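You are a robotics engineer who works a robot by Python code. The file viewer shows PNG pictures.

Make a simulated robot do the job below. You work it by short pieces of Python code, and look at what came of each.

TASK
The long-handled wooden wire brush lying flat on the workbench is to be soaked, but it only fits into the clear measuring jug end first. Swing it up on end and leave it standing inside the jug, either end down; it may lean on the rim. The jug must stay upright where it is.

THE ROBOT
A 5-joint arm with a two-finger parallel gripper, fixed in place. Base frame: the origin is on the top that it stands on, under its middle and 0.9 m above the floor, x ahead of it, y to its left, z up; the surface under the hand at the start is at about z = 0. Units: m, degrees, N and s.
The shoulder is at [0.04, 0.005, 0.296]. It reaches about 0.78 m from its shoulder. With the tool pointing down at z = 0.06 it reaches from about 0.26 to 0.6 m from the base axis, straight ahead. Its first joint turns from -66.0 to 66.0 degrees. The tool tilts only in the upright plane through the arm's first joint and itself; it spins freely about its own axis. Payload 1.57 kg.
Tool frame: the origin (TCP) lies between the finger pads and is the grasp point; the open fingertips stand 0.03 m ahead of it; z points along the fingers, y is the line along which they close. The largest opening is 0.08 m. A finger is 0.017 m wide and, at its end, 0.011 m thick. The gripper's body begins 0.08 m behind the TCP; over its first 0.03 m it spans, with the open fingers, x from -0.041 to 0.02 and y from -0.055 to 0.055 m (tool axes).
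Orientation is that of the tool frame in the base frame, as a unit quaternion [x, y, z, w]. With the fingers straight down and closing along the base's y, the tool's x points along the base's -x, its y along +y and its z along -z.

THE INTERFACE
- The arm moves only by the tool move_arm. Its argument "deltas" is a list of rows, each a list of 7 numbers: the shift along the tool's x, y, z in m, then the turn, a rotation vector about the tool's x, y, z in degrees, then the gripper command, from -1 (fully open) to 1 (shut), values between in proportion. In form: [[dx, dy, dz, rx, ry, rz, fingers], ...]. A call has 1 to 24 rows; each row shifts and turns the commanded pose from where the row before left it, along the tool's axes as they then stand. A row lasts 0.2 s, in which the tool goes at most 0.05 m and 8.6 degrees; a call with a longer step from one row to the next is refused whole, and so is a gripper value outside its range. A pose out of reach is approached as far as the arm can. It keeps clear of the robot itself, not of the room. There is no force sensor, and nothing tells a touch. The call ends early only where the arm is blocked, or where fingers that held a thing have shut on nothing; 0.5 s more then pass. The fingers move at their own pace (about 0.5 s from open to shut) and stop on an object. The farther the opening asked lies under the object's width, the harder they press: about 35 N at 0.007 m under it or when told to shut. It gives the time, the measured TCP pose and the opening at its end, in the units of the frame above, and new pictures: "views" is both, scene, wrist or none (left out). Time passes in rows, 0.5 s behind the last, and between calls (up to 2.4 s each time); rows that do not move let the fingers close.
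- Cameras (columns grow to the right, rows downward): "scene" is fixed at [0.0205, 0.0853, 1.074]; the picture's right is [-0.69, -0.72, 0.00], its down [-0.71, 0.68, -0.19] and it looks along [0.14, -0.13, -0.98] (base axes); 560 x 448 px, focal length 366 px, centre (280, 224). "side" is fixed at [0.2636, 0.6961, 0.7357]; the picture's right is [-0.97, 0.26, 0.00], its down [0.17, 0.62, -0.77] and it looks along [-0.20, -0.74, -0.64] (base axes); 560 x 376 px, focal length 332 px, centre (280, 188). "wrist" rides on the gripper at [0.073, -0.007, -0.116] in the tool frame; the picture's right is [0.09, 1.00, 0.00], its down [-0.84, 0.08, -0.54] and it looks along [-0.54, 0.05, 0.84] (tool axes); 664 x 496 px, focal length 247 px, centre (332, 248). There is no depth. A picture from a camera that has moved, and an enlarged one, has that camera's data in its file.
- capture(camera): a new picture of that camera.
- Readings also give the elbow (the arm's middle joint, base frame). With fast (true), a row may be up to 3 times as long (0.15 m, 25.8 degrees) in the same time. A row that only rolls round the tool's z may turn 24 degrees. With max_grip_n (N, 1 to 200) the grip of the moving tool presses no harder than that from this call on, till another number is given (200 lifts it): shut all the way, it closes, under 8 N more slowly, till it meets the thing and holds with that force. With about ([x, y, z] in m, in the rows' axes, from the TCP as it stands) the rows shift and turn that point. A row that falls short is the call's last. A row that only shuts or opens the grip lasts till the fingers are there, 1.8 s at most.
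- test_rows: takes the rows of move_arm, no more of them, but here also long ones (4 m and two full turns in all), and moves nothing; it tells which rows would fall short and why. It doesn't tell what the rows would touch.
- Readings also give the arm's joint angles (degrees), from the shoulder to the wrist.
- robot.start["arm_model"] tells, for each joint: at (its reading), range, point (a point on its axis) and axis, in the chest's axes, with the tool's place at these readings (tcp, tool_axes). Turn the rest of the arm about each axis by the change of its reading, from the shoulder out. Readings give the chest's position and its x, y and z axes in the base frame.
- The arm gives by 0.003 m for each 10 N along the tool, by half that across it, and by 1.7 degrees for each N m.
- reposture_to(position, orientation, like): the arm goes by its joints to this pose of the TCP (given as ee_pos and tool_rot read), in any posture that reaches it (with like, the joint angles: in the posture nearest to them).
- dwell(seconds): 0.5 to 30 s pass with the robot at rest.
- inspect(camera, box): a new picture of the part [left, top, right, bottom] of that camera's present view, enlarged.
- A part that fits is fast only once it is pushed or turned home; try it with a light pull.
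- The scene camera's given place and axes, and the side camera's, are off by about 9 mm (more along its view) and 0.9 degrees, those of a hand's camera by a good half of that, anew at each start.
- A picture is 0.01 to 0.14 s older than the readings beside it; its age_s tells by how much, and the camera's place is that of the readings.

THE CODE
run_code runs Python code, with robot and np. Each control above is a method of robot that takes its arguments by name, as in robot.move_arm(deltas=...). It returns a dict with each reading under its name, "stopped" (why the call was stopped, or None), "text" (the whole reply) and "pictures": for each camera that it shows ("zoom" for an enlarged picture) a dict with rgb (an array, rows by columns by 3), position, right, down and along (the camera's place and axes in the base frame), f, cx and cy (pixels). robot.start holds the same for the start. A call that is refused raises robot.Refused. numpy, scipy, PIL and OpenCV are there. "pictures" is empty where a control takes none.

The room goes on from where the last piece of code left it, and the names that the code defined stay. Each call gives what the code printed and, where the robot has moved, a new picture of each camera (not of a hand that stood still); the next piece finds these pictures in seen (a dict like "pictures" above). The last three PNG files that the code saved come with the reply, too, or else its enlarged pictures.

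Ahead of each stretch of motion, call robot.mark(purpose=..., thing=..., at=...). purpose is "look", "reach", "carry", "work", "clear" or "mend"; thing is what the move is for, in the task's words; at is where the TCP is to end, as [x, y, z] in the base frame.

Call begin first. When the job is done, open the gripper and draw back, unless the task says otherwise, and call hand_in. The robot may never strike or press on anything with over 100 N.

Request:
begin()

```text
The code runs in /workdir/runs/start0.
time_s: 0.0
ee_pos: [0.337, 0.0402, 0.395]
tool_rot: [0.0, 1.0, 0.0, -0.001]
opening: 0.0803
joint angles: [-7.0, -5.1, 0.0, 89.3, 0.0, 95.7, 7.0]
elbow: [0.041, 0.0065, 0.5529]
chest position: [-0.0008, 0.0001, 0.2961]
chest axes: [[1.0, 0.0, 0.0], [0.0, 1.0, 0.0], [0.0, 0.0, 1.0]]
at 0 s; pictures: scene, wrist, side
```

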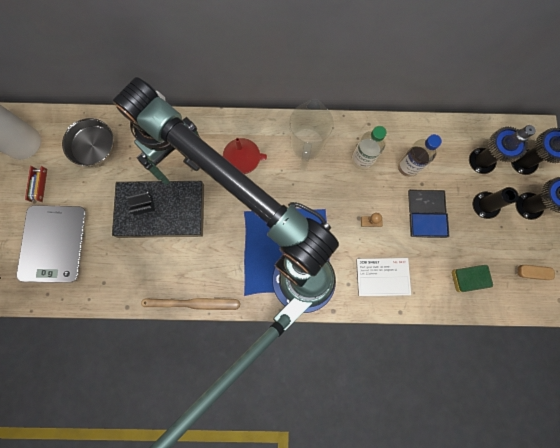

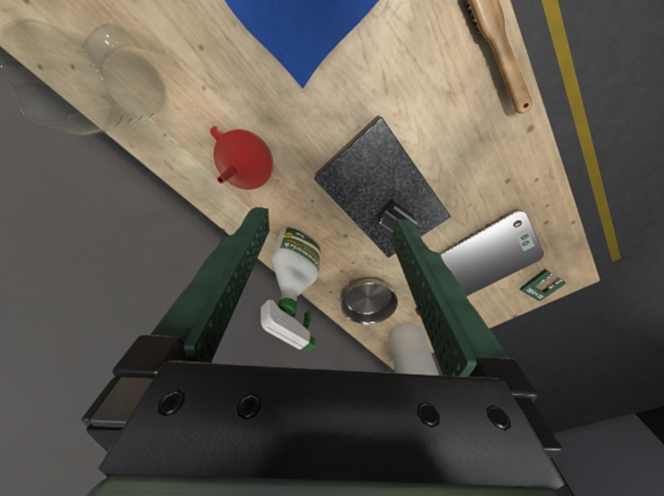

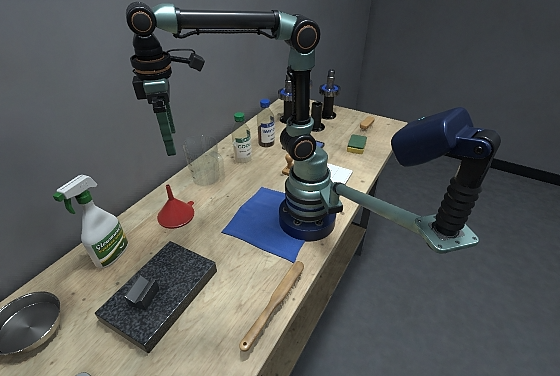

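```python
import json
print({k:(v if k!='pictures' else list(v)) for k,v in robot.start.items()})
for k,p in robot.start['pictures'].items():
    print(k,{a:b for a,b in p.items() if a!='rgb'})
from PIL import Image
def save(p,n): Image.fromarray(np.asarray(p['rgb']).astype(np.uint8)).save(n)
Z={}
for n,(c,b) in {'sb':('scene',[132,258,252,348]),'db':('side',[215,250,335,360]),'dj':('side',[160,115,250,205])}.items():
    r=robot.inspect(camera=c,box=b); Z[n]=r['pictures']['zoom']; save(Z[n],n+'.png'); print(Z[n]['rgb'].shape,{a:b for a,b in Z[n].items() if a!='rgb'})
```

```text
{'stopped': None, 'text': 'time_s: 0.0\nee_pos: [0.337, 0.0402, 0.395]\ntool_rot: [0.0, 1.0, 0.0, -0.001]\nopening: 0.0803\njoint angles: [-7.0, -5.1, 0.0, 89.3, 0.0, 95.7, 7.0]\nelbow: [0.041, 0.0065, 0.5529]\nchest position: [-0.0008, 0.0001, 0.2961]\nchest axes: [[1.0, 0.0, 0.0], [0.0, 1.0, 0.0], [0.0, 0.0, 1.0]]', 'time_s': 0.0, 'ee_pos': [0.337, 0.0402, 0.395], 'tool_rot': [0.0, 1.0, 0.0, -0.001], 'opening': 0.0803, 'joint angles': [-7.0, -5.1, 0.0, 89.3, 0.0, 95.7, 7.0], 'elbow': [0.041, 0.0065, 0.5529], 'chest position': [-0.0008, 0.0001, 0.2961], 'chest axes': [[1.0, 0.0, 0.0], [0.0, 1.0, 0.0], [0.0, 0.0, 1.0]], 'pictures': ['scene', 'wrist', 'side'], 'arm_model': {'at': [-6.97, -5.06, 0.0, 89.34, 0.0, 95.73, 6.98], 'range': [[-64.0, 64.0], [-84.0, 118.0], [0.0, 0.0], [2.0, 147.0], [0.0, 0.0], [-107.0, 124.0], [-172.0, 172.0]], 'point': [[0.0, 0.0, -0.106], [0.0397, 0.0049, 0.0], [0.0329, 0.004, 0.077], [0.0407, 0.005, 0.2587], [0.1339, 0.0164, 0.2921], [0.337, 0.0412, 0.3126], [0.337, 0.0412, 0.2526]], 'axis': [[0.0, 0.0, -1.0], [-0.1214, 0.9926, 0.0], [0.0, 0.0, 0.0], [-0.1214, 0.9926, 0.0], [0.0, 0.0, 0.0], [-0.1214, 0.9926, 0.0], [-0.0001, 0.0, -1.0]], 'slides': [False, False, False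, False, False, False, False], 'tcp': [0.337, 0.0412, 0.0976], 'tool_axes': [[-1.0, 0.0001, 0.0001], [0.0001, 1.0, 0.0], [-0.0001, 0.0, -1.0]]}}
scene {'position': array([0.0205, 0.0853, 1.074 ]), 'right': array([-0.6943, -0.7196,  0.    ]), 'down': array([-0.7061,  0.6813, -0.193 ]), 'along': array([ 0.1389, -0.134 , -0.9812]), 'f': 365.9, 'cx': 280.0, 'cy': 224.0, 'age_s': 0.113}
wrist {'position': array([0.2627, 0.0356, 0.5095]), 'right': array([-9.220e-02,  9.958e-01,  3.000e-04]), 'down': array([0.8372, 0.0773, 0.5414]), 'along': array([ 0.5391,  0.0502, -0.8407]), 'f': 246.7, 'cx': 332.0, 'cy': 248.0, 'age_s': 0.112}
side {'position': array([0.2636, 0.6961, 0.7357]), 'right': array([-0.9656,  0.2599,  0.    ]), 'down': array([ 0.166 ,  0.6167, -0.7695]), 'along': array([-0.2   , -0.743 , -0.6387]), 'f': 332.3, 'cx': 280.0, 'cy': 188.0, 'age_s': 0.091}
(448, 560, 3) {'position': array([0.0205, 0.0853, 1.074 ]), 'right': array([-0.6943, -0.7196,  0.    ]), 'down': array([-0.7061,  0.6813, -0.193 ]), 'along': array([ 0.1389, -0.134 , -0.9812]), 'f': 1707.4, 'cx': 690.7, 'cy': -144.7, 'age_s': 0.113}
(376, 560, 3) {'position': array([0.2636, 0.6961, 0.7357]), 'right': array([-0.9656,  0.2599,  0.    ]), 'down': array([ 0.166 ,  0.6167, -0.7695]), 'along': array([-0.2   , -0.743 , -0.6387]), 'f': 1135.8, 'cx': 297.1, 'cy': -211.9, 'age_s': 0.091}
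(376, 560, 3) {'position': array([0.2636, 0.6961, 0.7357]), 'right': array([-0.9656,  0.2599,  0.    ]), 'down': array([ 0.166 ,  0.6167, -0.7695]), 'along': array([-0.2   , -0.743 , -0.6387]), 'f': 1388.2, 'cx': 593.3, 'cy': 305.0, 'age_s': 0.091}
at 0 s; pictures: sb.png, db.png, dj.png
```

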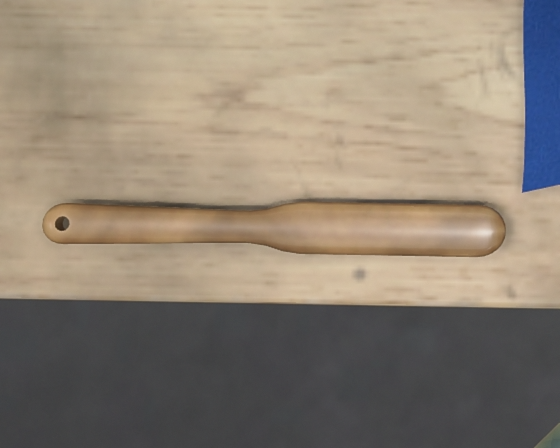

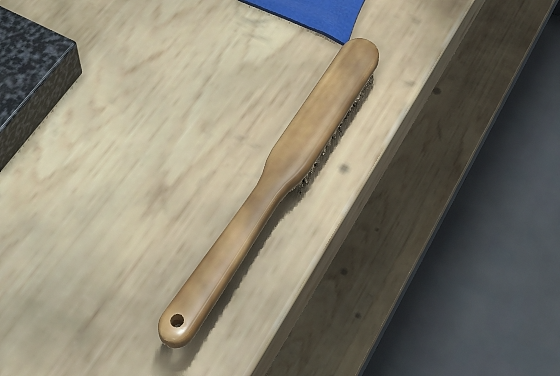

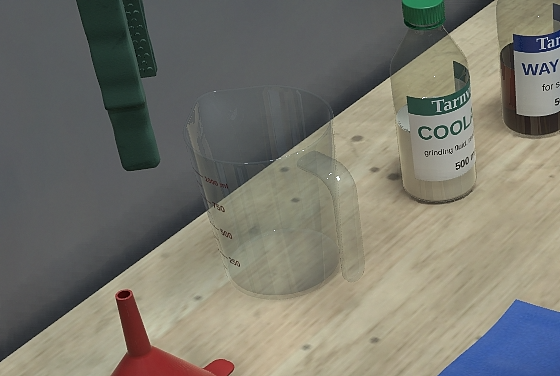

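```python
for n,(c,b) in {'sj':('scene',[266,95,356,170]),'wj':('wrist',[0,0,200,150]),'wb':('wrist',[420,0,600,135])}.items():
    r=robot.inspect(camera=c,box=b); Z[n]=r['pictures']['zoom']; save(Z[n],n+'.png'); print(Z[n]['rgb'].shape,{a:b for a,b in Z[n].items() if a!='rgb'})
```

```text
(448, 560, 3) {'position': array([0.0205, 0.0853, 1.074 ]), 'right': array([-0.6943, -0.7196,  0.    ]), 'down': array([-0.7061,  0.6813, -0.193 ]), 'along': array([ 0.1389, -0.134 , -0.9812]), 'f': 2185.5, 'cx': 94.8, 'cy': 770.6, 'age_s': 0.113}
(496, 664, 3) {'position': array([0.2627, 0.0356, 0.5095]), 'right': array([-9.220e-02,  9.958e-01,  3.000e-04]), 'down': array([0.8372, 0.0773, 0.5414]), 'along': array([ 0.5391,  0.0502, -0.8407]), 'f': 815.7, 'cx': 1097.8, 'cy': 820.1, 'age_s': 0.112}
(496, 664, 3) {'position': array([0.2627, 0.0356, 0.5095]), 'right': array([-9.220e-02,  9.958e-01,  3.000e-04]), 'down': array([0.8372, 0.0773, 0.5414]), 'along': array([ 0.5391,  0.0502, -0.8407]), 'f': 906.4, 'cx': -322.0, 'cy': 911.2, 'age_s': 0.112}
at 0 s; pictures: sj.png, wj.png, wb.png
```

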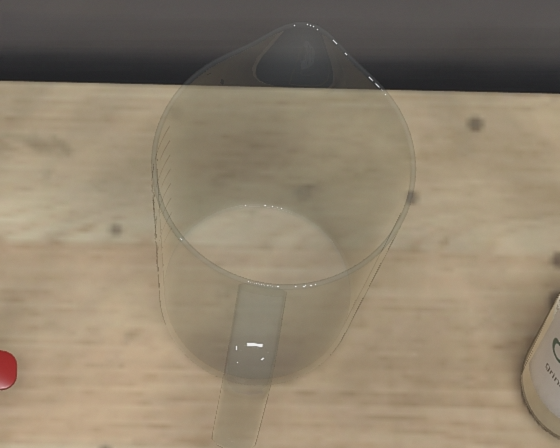

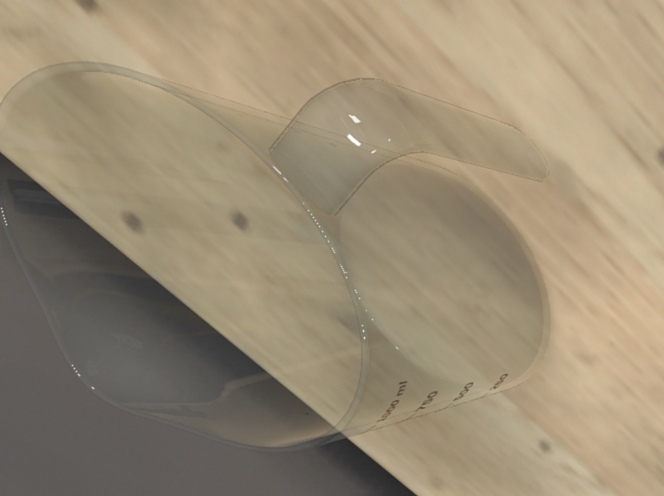

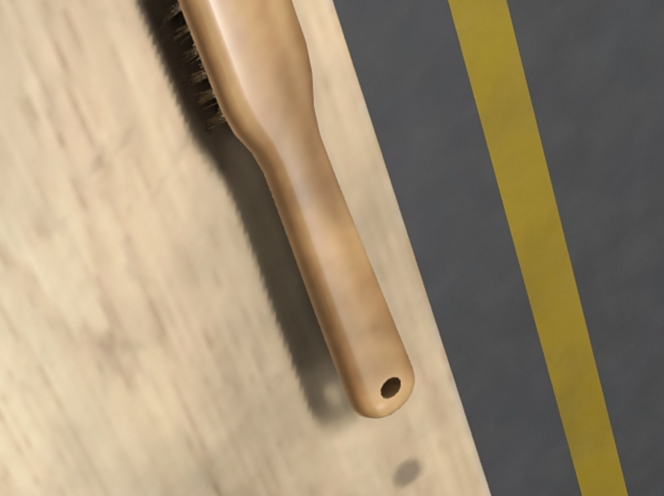

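```python
def ray(p,u,v):
    d=np.array(p['along'])+np.array(p['right'])*(u-p['cx'])/p['f']+np.array(p['down'])*(v-p['cy'])/p['f']
    return np.array(p['position']),d/np.linalg.norm(d)
def onz(p,u,v,z):
    o,d=ray(p,u,v); return o+d*(z-o[2])/d[2]
def tri(*obs):
    A=np.zeros((3,3));b=np.zeros(3);R=[ray(*o) for o in obs]
    for o,d in R:
        M=np.eye(3)-np.outer(d,d);A+=M;b+=M@o
    x=np.linalg.solve(A,b)
    return x.round(4),[round(float(np.linalg.norm(np.cross(x-o,d))),4) for o,d in R]
def proj(p,x):
    x=np.asarray(x)-p['position']; z=x@p['along']
    return np.stack([p['cx']+p['f']*(x@p['right'])/z,p['cy']+p['f']*(x@p['down'])/z],-1)
np.set_printoptions(suppress=True,precision=4)
h=[(Z['sb'],62,223.5),(Z['db'],177,320.5),(Z['wb'],390.5,387.5)]
print('hole',tri(*h),tri(h[0],h[1]),tri(h[0],h[2]),tri(h[1],h[2]))
print('knot',tri((Z['sb'],360,274),(Z['db'],344,168)))
print('head end',tri((Z['sb'],505,230),(Z['db'],367,41)))
for z in (0.02,0.03,0.04):
    print(z,[onz(Z['sb'],*q,z) for q in [(42,223),(62,223.5),(250,226),(505,230)]])
print('widths',np.linalg.norm(onz(Z['sb'],100,204,.03)-onz(Z['sb'],100,243,.03)),np.linalg.norm(onz(Z['sb'],240,210,.03)-onz(Z['sb'],240,242,.03)),np.linalg.norm(onz(Z['sb'],400,203,.03)-onz(Z['sb'],400,255,.03)))
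print('jug handle top',tri((Z['sj'],262,286),(Z['wj'],303,181),(Z['dj'],311,154)))
print('jug bottom',onz(Z['sj'],258,295,0),onz(Z['dj'],285,262,0),onz(Z['wj'],445,272,0))
print('knots', tri((Z['sj'],475,124),(Z['wj'],133,220)),tri((Z['sj'],411,197),(Z['wj'],240,220)))
```

```text
hole (array([0.2566, 0.3613, 0.0417]), [0.0091, 0.0069, 0.005]) (array([0.256 , 0.3646, 0.0528]), [0.0066, 0.0066]) (array([0.2607, 0.3636, 0.0363]), [0.0063, 0.0063]) (array([0.2526, 0.3592, 0.0362]), [0.0031, 0.0031])
knot (array([0.1191, 0.2663, 0.0073]), [0.0058, 0.0058])
head end (array([0.0758, 0.1827, 0.0334]), [0.0055, 0.0055])
0.02 [array([0.2788, 0.3802, 0.02  ]), array([0.2702, 0.3717, 0.02  ]), array([0.1903, 0.291 , 0.02  ]), array([0.0817, 0.1819, 0.02  ])]
0.03 [array([0.2763, 0.3774, 0.03  ]), array([0.2678, 0.3689, 0.03  ]), array([0.1887, 0.289 , 0.03  ]), array([0.0811, 0.181 , 0.03  ])]
0.04 [array([0.2739, 0.3746, 0.04  ]), array([0.2654, 0.3662, 0.04  ]), array([0.1871, 0.2871, 0.04  ]), array([0.0806, 0.18  , 0.04  ])]
widths 0.02284537073062459 0.01871716318368811 0.03037242016776798
jug handle top (array([ 0.2525, -0.2538,  0.1317]), [0.0111, 0.0035, 0.014])
jug bottom [ 0.2958 -0.2989  0.    ] [ 0.2747 -0.2848  0.    ] [ 0.284  -0.3022  0.    ]
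knots (array([ 0.2783, -0.4421,  0.0123]), [0.0032, 0.0032]) (array([ 0.273 , -0.388 ,  0.0139]), [0.0027, 0.0027])
at 0 s; pictures: none, as the robot has not moved
```

```python
import cv2
def mosaic(cam,W,H,n=4):
    big=np.zeros((H*n,W*n,3),np.uint8); meta=None
    for i in range(n):
        for j in range(n):
            p=robot.inspect(camera=cam,box=[W*i//n,H*j//n,W*(i+1)//n,H*(j+1)//n])['pictures']['zoom']
            big[H*j:H*(j+1),W*i:W*(i+1)]=p['rgb']
            if i==0 and j==0: meta=dict(p)
    meta['rgb']=big; return meta
M={'scene':mosaic('scene',560,448),'side':mosaic('side',560,376),'wrist':mosaic('wrist',664,496)}
for k in M: save(M[k],'m_'+k+'.png'); print(k,M[k]['f'],M[k]['cx'],M[k]['cy'])
```

```text
scene 1463.5 1120.0 896.0
side 1329.1 1120.0 752.0
wrist 986.8 1328.0 992.0
at 0 s; pictures: none, as the robot has not moved
```

View /workdir/runs/start0/m_scene.png

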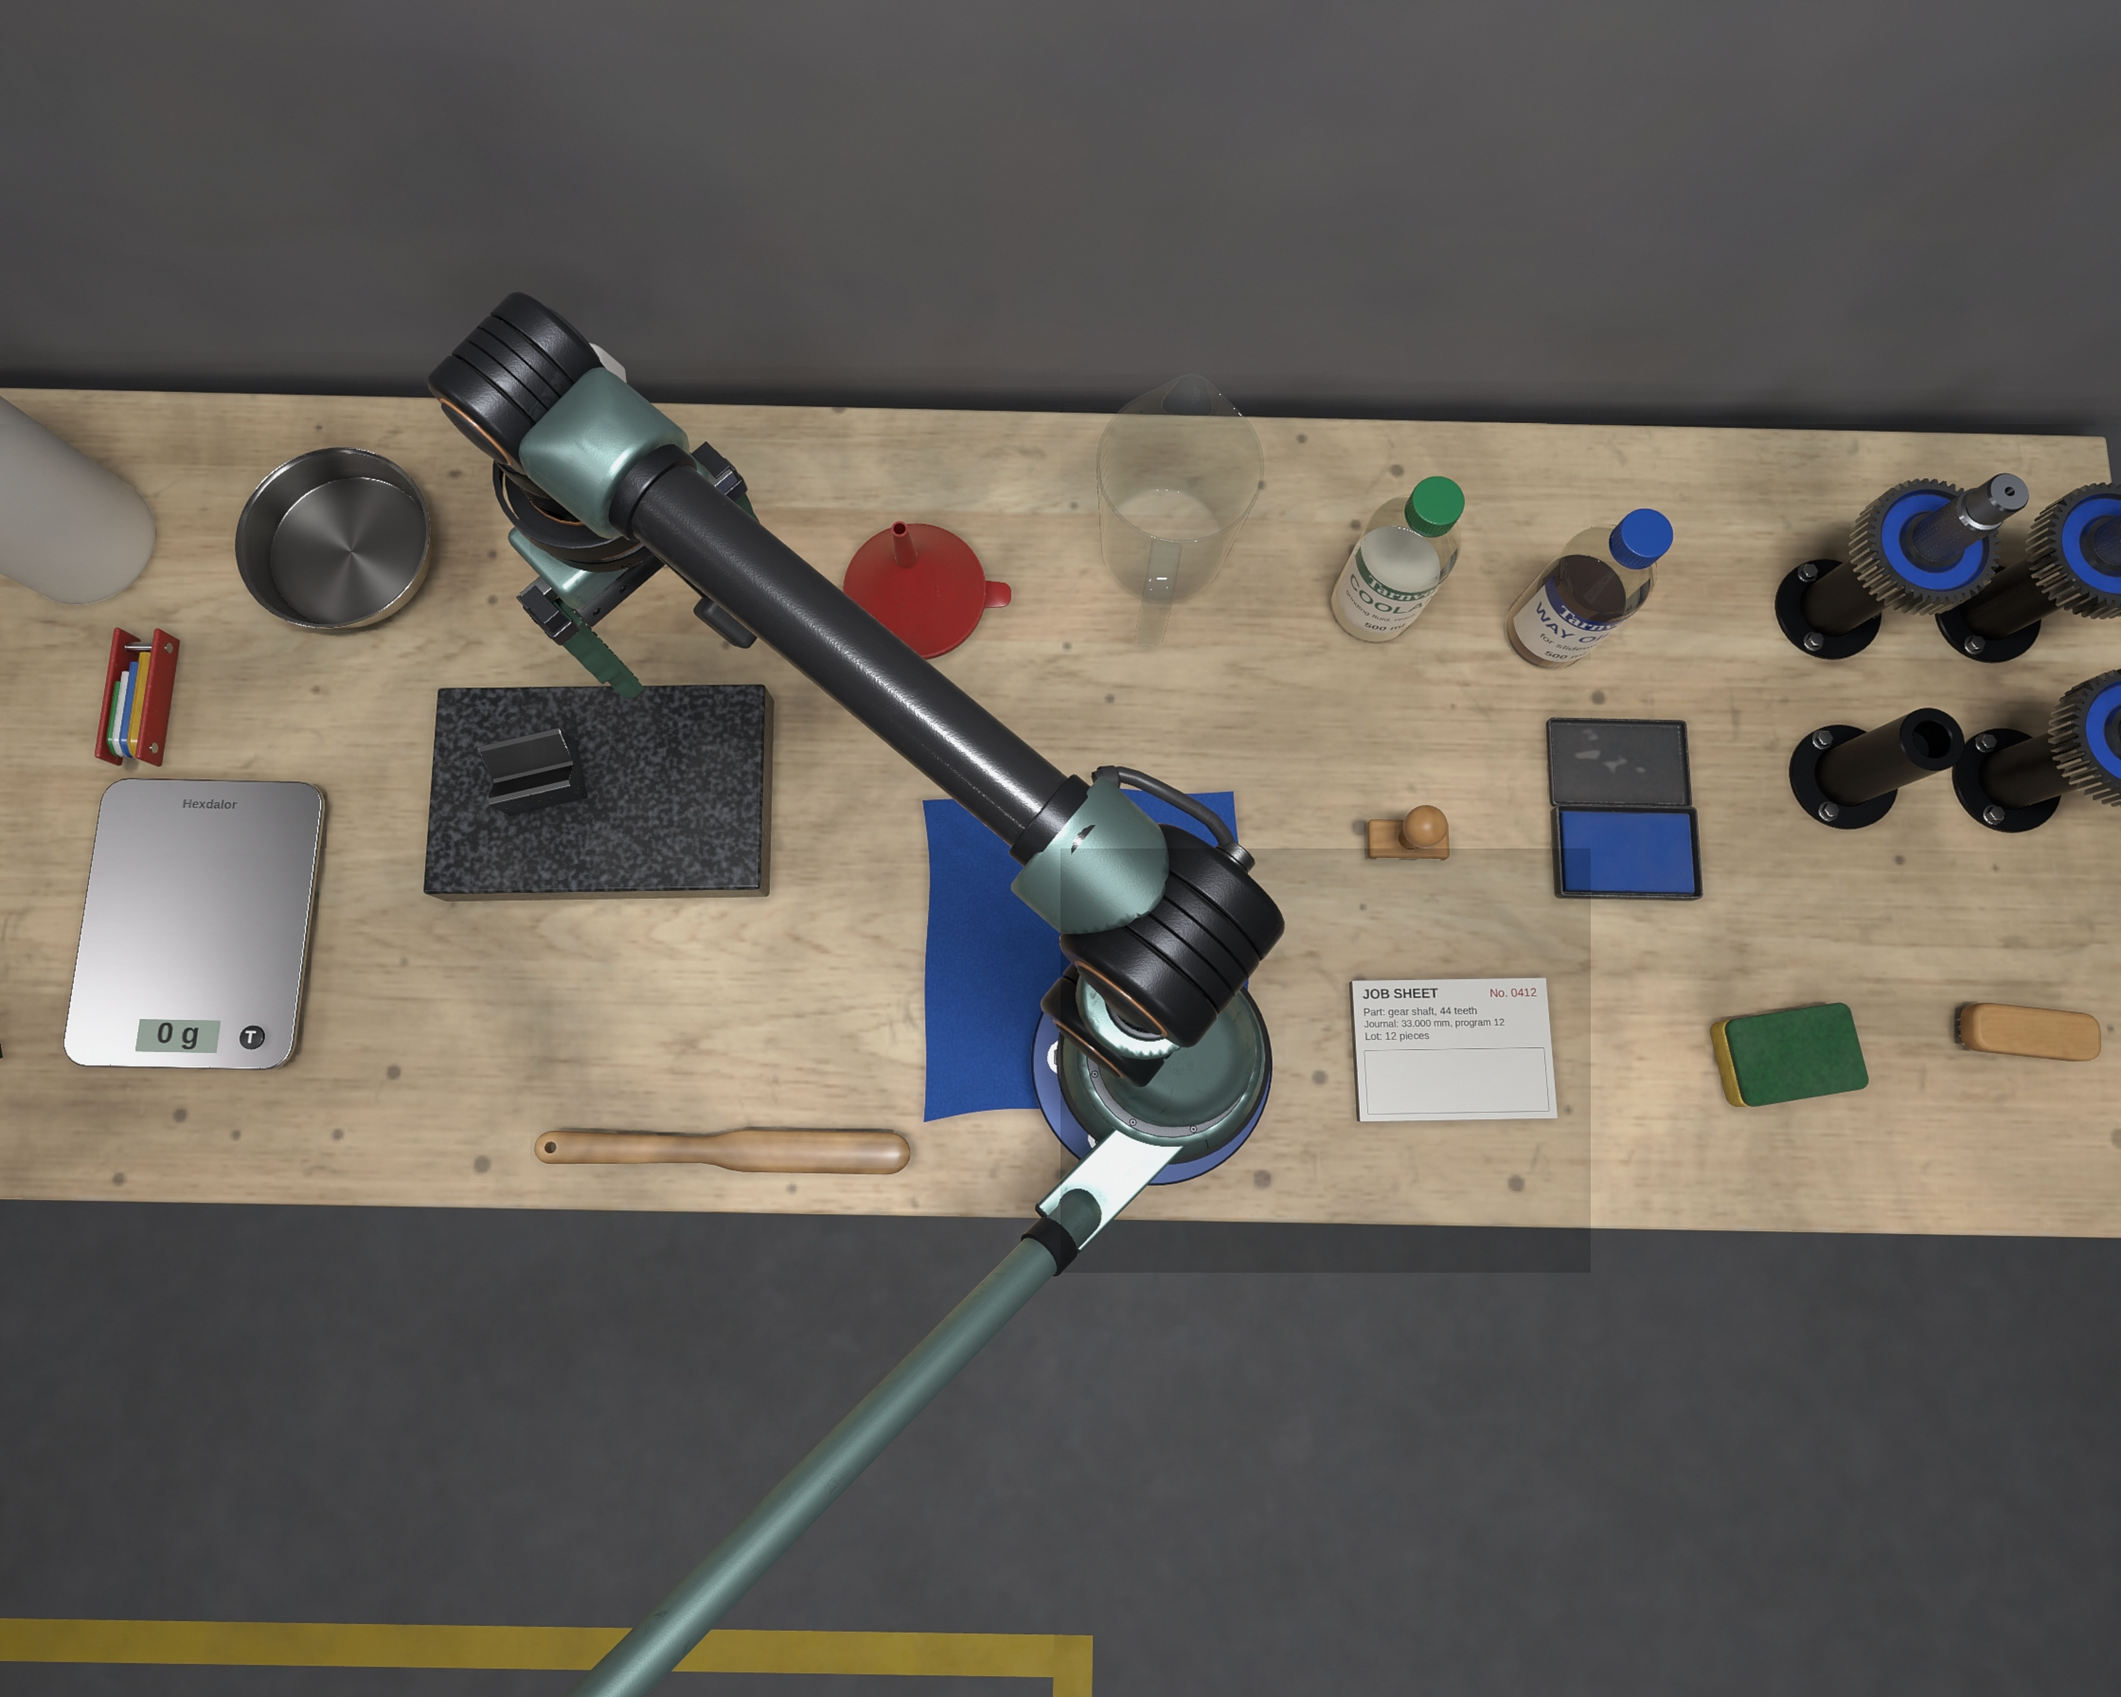

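View /workdir/runs/start0/m_side.png

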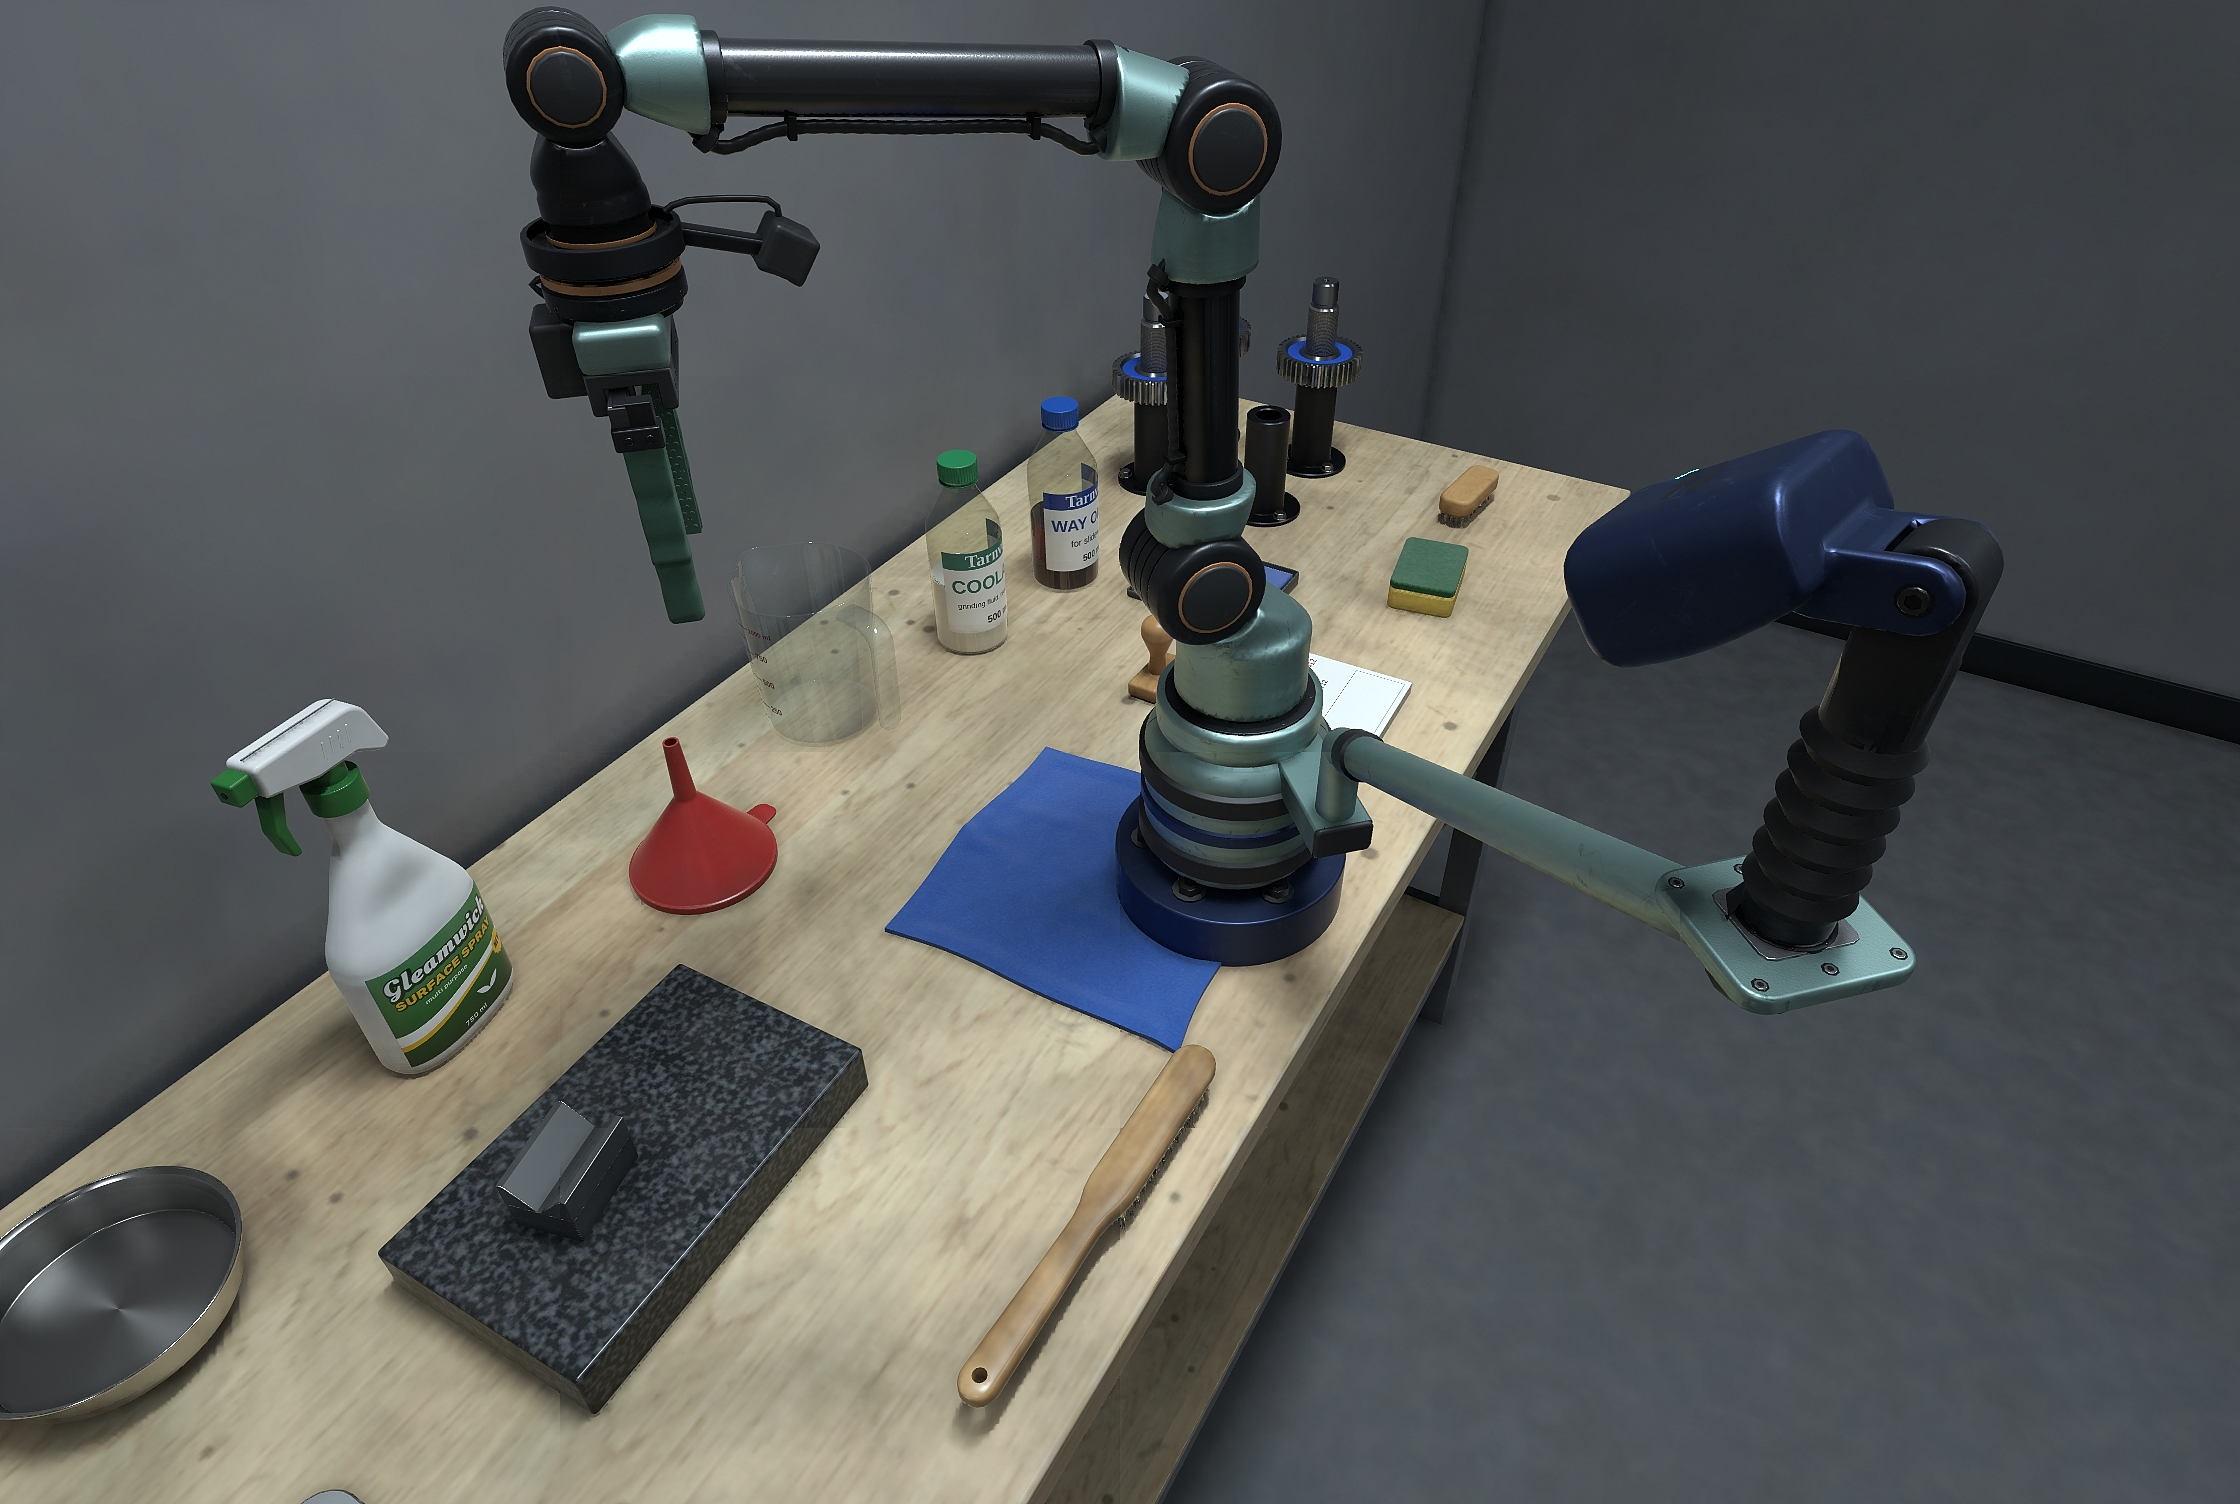

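View /workdir/runs/start0/m_wrist.png

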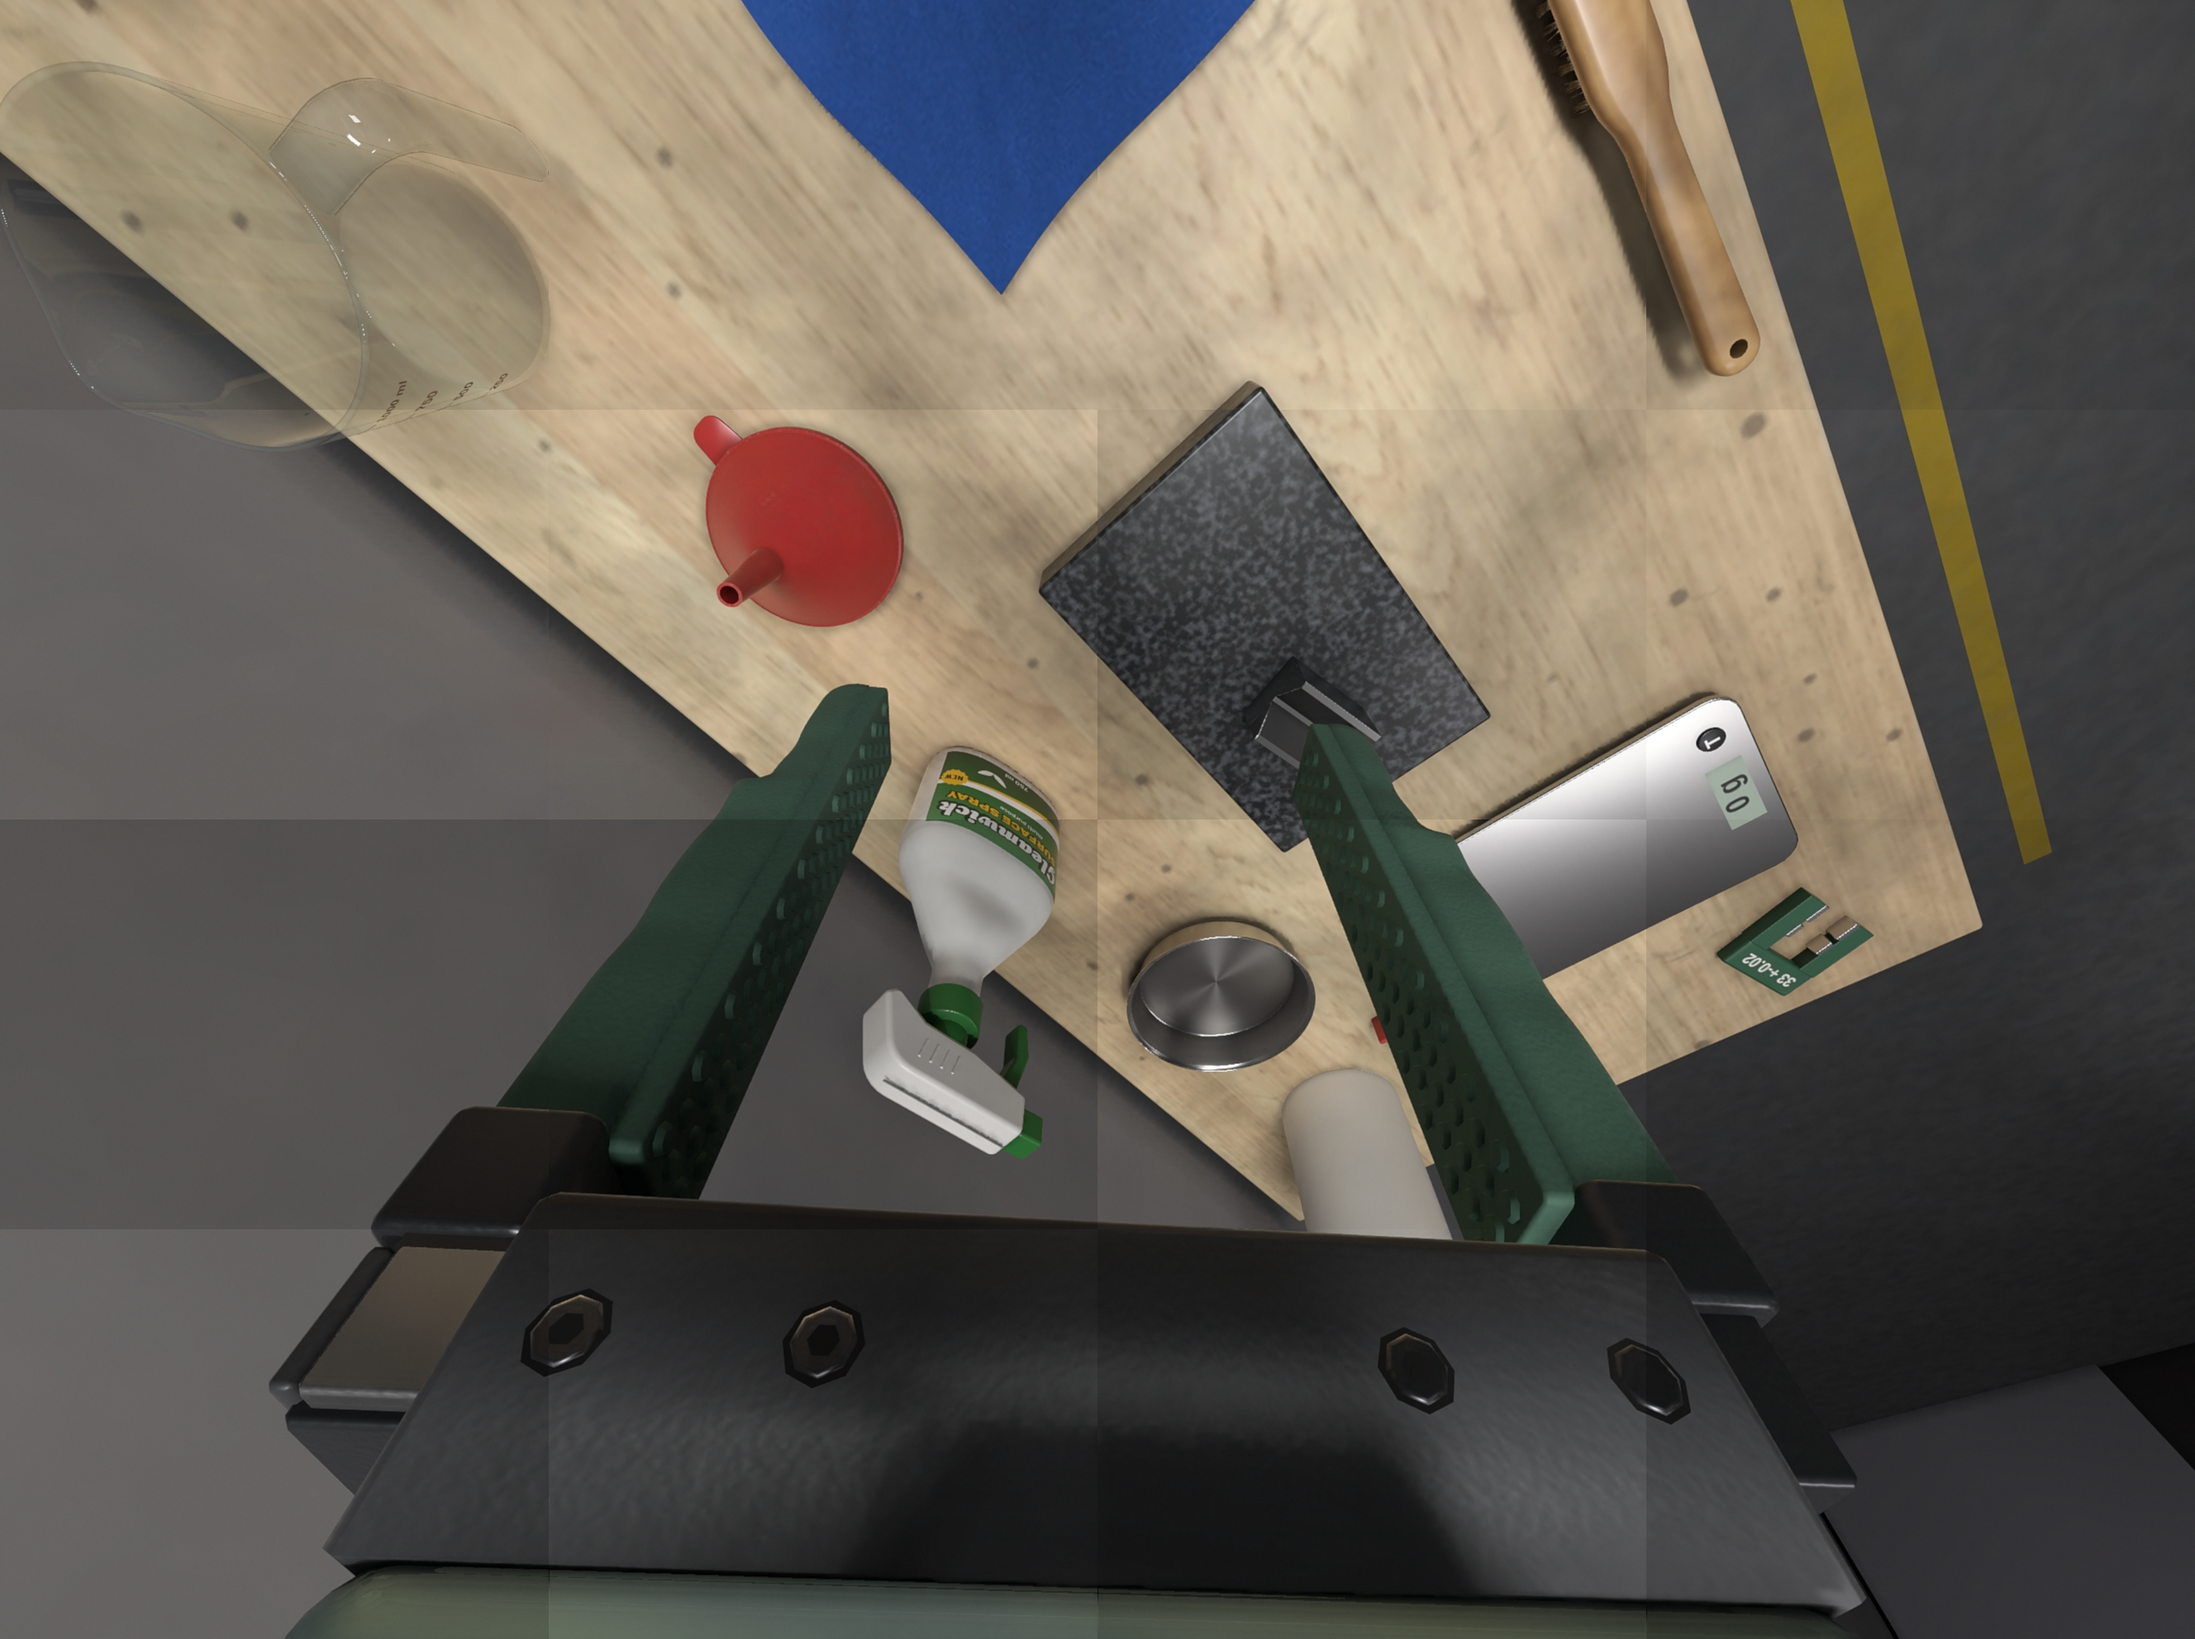

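```python
from scipy.spatial.transform import Rotation as Rot
from scipy.optimize import least_squares
ks,kw=2240/2156,2656/2212
F={ # scene, side, wrist, on bench?
'hole':((559,1166),(979,1375),(1752,351),0),'funnel':((914,537),(671,742),(735,599),0),
'A':((1128,709),(946,724),(670,158),1),'B':((1085,657),(866,739),(680,293),1),'C':((1323,446),(885,581),(134,223),1),
'D':((1282,493),None,(241,221),1),'E':((805,1208),(1175,1197),None,1),'F':((490,1183),None,(1767,429),1),
'G':((400,1089),None,(1691,602),1),'H':((343,1153),None,(1787,599),1),'I':((183,1133),None,(1820,741),1),'J':((121,1198),None,(1908,741),1),
'K':((498,563),(336,1197),(1175,875),1),'L':((501,521),(293,1175),(1139,904),1),'M':((462,481),None,(1101,973),1),
'N':(None,(470,1134),(1150,786),1),'O':(None,(579,1008),(1041,668),1),'P':((1091,513),(741,743),(548,450),1),'R':((1541,1202),(1449,729),None,1),
'cloth':((938,813),(885,930),(1009,296),0),'g1':((777,697),(681,965),(1048,596),0),'g2':((773,903),(861,1049),(1271,391),0),
'g3':((431,907),(577,1383),(1501,721),0),'g4':((446,700),(379,1252),(1294,858),0),'gc':((1462,509),(957,459),None,0),'bc':((1672,542),(1060,404),None,0)}
T0=(np.array(robot.start['ee_pos']),Rot.from_quat(robot.start['tool_rot']).as_matrix())
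for k in M: M[k]['cam']=k; M[k]['T']=T0
for k in Z: Z[k]['cam']={'s':'scene','d':'side','w':'wrist'}[k[0]]; Z[k]['T']=T0
OBS=[];FLAT={}
for n,(a,b,c,fl) in F.items():
    FLAT[n]=fl
    if a: OBS.append((n,M['scene'],(np.array(a)+.5)*ks))
    if b: OBS.append((n,M['side'],np.array(b)+.5))
    if c: OBS.append((n,M['wrist'],(np.array(c)+.5)*kw))
tp=lambda T,v:T[0]+T[1]@np.array(v)
KN=[(tp(T0,[0,.051,.03]),M['side'],np.array([686,622.]),4),(tp(T0,[.0085,-.04,.03]),M['wrist'],np.array([894,693])*kw,5),(tp(T0,[.0085,.04,.03]),M['wrist'],np.array([1322,730])*kw,5),(tp(T0,[0,.051,.03]),M['scene'],np.array([644,708])*ks,6)]
am=robot.start['arm_model']; ch=np.array(robot.start['chest position'])
LN=[(ch+am['point'][i],np.array(am['axis'][i]),M['side'],np.array(q,float)) for i,q in [(5,(566,86)),(3,(1229,149)),(1,(1217,597))]]
CI={'scene':0,'side':1,'wrist':2}
def fix(p,x=None):
    x=CX if x is None else x
    c=x[6*CI[p['cam']]:][:6]; t,w=c[:3],c[3:]
    if p['cam']=='wrist': t=p['T'][1]@t; w=p['T'][1]@w
    R=Rot.from_rotvec(w).as_matrix(); q=dict(p); q['position']=p['position']+t
    for a in ('right','down','along'): q[a]=R@p[a]
    return q
def BA(show=True):
    global CX,PT
    names=list(FLAT); x0=np.concatenate([np.zeros(19)]+[tri(*[(p,*uv) for m,p,uv in OBS if m==n])[0] for n in names])
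    def res(x):
        P=dict(zip(names,x[19:].reshape(-1,3))); r=[]; c={}
        def fx(p):
            if id(p) not in c: c[id(p)]=fix(p,x)
            return c[id(p)]
        for n,p,uv in OBS: r+=list((proj(fx(p),P[n])-uv)/p.get('sig',1.2))
        for X,p,uv,s in KN: r+=list((proj(fx(p),X)-uv)/s)
        for o,a,p,uv in LN:
            oo,d=ray(fx(p),*uv); nn=np.cross(a,d); r.append((oo-o)@nn/np.linalg.norm(nn)/.002)
        for n in names:
            if FLAT[n]: r.append((P[n][2]-x[18])/.0003)
        r.append(x[18]/.001)
        for i,s in enumerate((1,1,.55)): r+=list(x[6*i:6*i+3]/(.006*s))+list(x[6*i+3:6*i+6]/np.radians(.55*s))
        return np.array(r)
    s=least_squares(res,x0,loss='soft_l1',f_scale=2,x_scale=.01); CX=s.x[:19]; PT=dict(zip(names,s.x[19:].reshape(-1,3)))
    r=res(s.x)
    if show:
        for i,k in enumerate(CI): print(k,CX[6*i:6*i+3],np.degrees(CX[6*i+3:6*i+6]))
        print('z0',CX[18],'rms',np.sqrt((r[:2*len(OBS)]**2).mean()),'bad',[(n,p['cam'],r[2*i:2*i+2].round(1)) for i,(n,p,uv) in enumerate(OBS) if abs(r[2*i:2*i+2]).max()>2.5])
        print('known',r[2*len(OBS):][:2*len(KN)+len(LN)].round(1))
BA()
for n in ('hole','funnel','g1','g2','g3','g4','gc','cloth'): print(n,PT[n])
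```

```text
scene [ 0.0059 -0.0046 -0.011 ] [-0.1144  0.5519 -0.1068]
side [-0.0036 -0.0067  0.0173] [ 0.5246 -0.6884  0.6111]
wrist [ 0.0009 -0.0018  0.0009] [-0.0593 -0.2029  0.2943]
z0 -0.0005856208081243122 rms 9.235049919360769 bad [('A', 'side', array([-27.7,  46.6])), ('B', 'side', array([-15.6,  39.8])), ('C', 'side', array([-48.2,  27.7])), ('K', 'scene', array([ 1. , 38.4])), ('L', 'scene', array([-1.2, 34.9])), ('O', 'side', array([20.6,  1.5])), ('P', 'side', array([ 1.3, -3.5])), ('R', 'side', array([ 2.3, -6.9]))]
known [ 0.8  0.4  0.7  0.2 -1.8 -0.7 -2.1 -0.7  0.3 -0.2 -0.5]
hole [0.2582 0.3546 0.0408]
funnel [ 0.3998 -0.1312  0.1201]
g1 [0.4121 0.0137 0.0344]
g2 [0.2962 0.1216 0.0371]
g3 [0.4665 0.3029 0.0378]
g4 [0.5819 0.1949 0.0378]
gc [ 0.1365 -0.3954  0.1803]
cloth [ 0.2682 -0.0158 -0.0014]
at 0 s; pictures: none, as the robot has not moved
```

```python
bad={('A','side'),('B','side'),('C','side'),('K','scene'),('L','scene'),('O','side'),('O','wrist'),('R','side'),('R','scene')}
OBS=[o for o in OBS if (o[0],o[1]['cam']) not in bad]
for n in 'OR': FLAT.pop(n)
BA()
gx,gy=np.meshgrid(np.arange(-.3,.8,.001),np.arange(-.65,.7,.001),indexing='ij')
G=np.stack([gx,gy,0*gx],-1)
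def ortho(p):
    q=fix(p); uv=(proj(q,G)-.5).astype(np.float32); uv[((G-q['position'])@q['along'])<.02]=-10
    return cv2.remap(p['rgb'],uv[...,0],uv[...,1],cv2.INTER_LINEAR)
O={k:ortho(M[k]) for k in M}
Image.fromarray(np.concatenate([O[k] for k in O],0)[::1,::1]).resize((900,2200)).save('o.png')
```

```text
scene [ 0.0058 -0.     -0.0121] [-0.4272  0.5698 -0.0811]
side [-0.0018  0.0002  0.009 ] [-0.2261 -0.5202  0.5131]
wrist [ 0.0002 -0.002   0.0015] [ 0.0426 -0.0522  0.1686]
z0 -0.00018517512273584456 rms 0.3059747411248702 bad []
known [ 0.5 -0.3  0.9  0.1 -1.2 -0.5 -2.  -1.1 -0.1 -0.  -0.1]
at 0 s; pictures: none, as the robot has not moved
```

```python
for n in ('hole','funnel','g1','g2','g3','g4','gc','cloth'): print(n,PT[n])
rim={'sj':[(152,160),(158,125),(160,205),(181,239),(215,268),(250,283),(290,287),(320,283),(360,265),(390,235),(410,197),(415,160),(405,122)],
     'wj':[(20,85),(50,66),(85,62),(150,78),(220,117),(277,168),(322,230),(350,283),(367,340),(360,400),(335,435),(280,452)],
     'dj':[(196,125),(210,147),(240,162),(275,161),(300,153),(325,135),(334,115),(320,96),(290,87)]}
bot={'sj':[(260,205),(215,215),(310,220),(345,258),(185,240)],'wj':[(551,310),(540,260),(500,200),(450,166),(535,365)],'dj':[(280,299),(250,294),(315,289),(335,268)]}
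def fitc(D,z=None):
    def res(x):
        zz=x[3] if z is None else z
        return [np.linalg.norm(onz(fix(Z[k]),u+.5,v+.5,zz)[:2]-x[:2])-x[2] for k in D for u,v in D[k]]
    s=least_squares(res,[.285,-.295,.05,.14]); return s.x,np.round(np.array(res(s.x))*1000,1)
print('rim',fitc(rim)); print('floor',fitc(bot,.002))
print('spout',tri((fix(Z['sj']),305,24),(fix(Z['wj']),83,380),(fix(Z['dj']),203,97)))
print('handle',tri((fix(Z['sj']),240,285),(fix(Z['wj']),337,214)),tri((fix(Z['sj']),286,289),(fix(Z['wj']),271,150)))
print('head end',tri((fix(Z['sb']),505,230),(fix(Z['db']),368,43)))
print('tail',tri((fix(Z['sb']),42,223),(fix(Z['db']),168,344),(fix(Z['wb']),391,412)))
for q in [(42,223),(100,223.5),(170,224.5),(240,226),(310,227),(400,229),(480,230.5),(505,230)]: print(q,onz(fix(Z['sb']),*q,.031))
print('spray top',tri((fix(M['side']),331,703),(fix(M['wrist']),880*kw,1085*kw)))
print('bench back edge',onz(fix(M['scene']),1200*ks,422*ks,0),onz(fix(M['scene']),300*ks,401*ks,0))
for n,(c,b) in {'db2':('side',[262,255,322,315]),'db3':('side',[228,305,288,360])}.items():
    r=robot.inspect(camera=c,box=b); Z[n]=r['pictures']['zoom']; Z[n]['cam']=c; save(Z[n],n+'.png')
```

```text
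hole [0.2571 0.3535 0.0398]
funnel [ 0.3982 -0.1299  0.1241]
g1 [0.4105 0.0132 0.0369]
g2 [0.2953 0.1205 0.0378]
g3 [0.465  0.3018 0.0372]
g4 [0.5797 0.1939 0.0381]
gc [ 0.1355 -0.3918  0.1887]
cloth [ 0.2674 -0.0165  0.0018]
rim (array([ 0.2862, -0.3013,  0.0579,  0.1447]), array([ 2. ,  2.9,  1.1,  0.1, -0.5, -0.7, -1.2, -1.1, -1.1, -1.2,  0.2,
        1.7,  2.2,  0.6,  0.6,  0.3, -0.5, -0.6, -0.6, -1.3, -0.5,  0.9,
        1.5,  2.5,  3.2, -5.7, -8.6, -0.1,  2.4,  2. ,  0.3,  0.6, -0.1,
       -1.1]))
floor (array([ 0.2869, -0.3015,  0.0498,  0.14  ]), array([ 0.4, -0.6,  0.9,  0.9, -2. ,  0.1,  1.4,  1.9,  1. , -0.9,  1.9,
        0.7, -0.6, -5.2]))
spout (array([ 0.3294, -0.3601,  0.1437]), [0.0017, 0.0035, 0.0021])
handle (array([ 0.2637, -0.2524,  0.1299]), [0.001, 0.001]) (array([ 0.2467, -0.2641,  0.1352]), [0.0009, 0.0009])
head end (array([0.0761, 0.1721, 0.0284]), [0.0001, 0.0001])
tail (array([0.2662, 0.3632, 0.0338]), [0.0012, 0.0012, 0.0006])
(42, 223) [0.268  0.3644 0.031 ]
(100, 223.5) [0.2442 0.3402 0.031 ]
(170, 224.5) [0.2152 0.3111 0.031 ]
(240, 226) [0.186  0.2822 0.031 ]
(310, 227) [0.157  0.2531 0.031 ]
(400, 229) [0.1194 0.2158 0.031 ]
(480, 230.5) [0.0861 0.1826 0.031 ]
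(505, 230) [0.076  0.1719 0.031 ]
spray top (array([ 0.5674, -0.0408,  0.2612]), [0.0003, 0.0003])
bench back edge [ 0.3606 -0.3952  0.    ] [0.8805 0.1224 0.    ]
at 0 s; pictures: db2.png, db3.png
```

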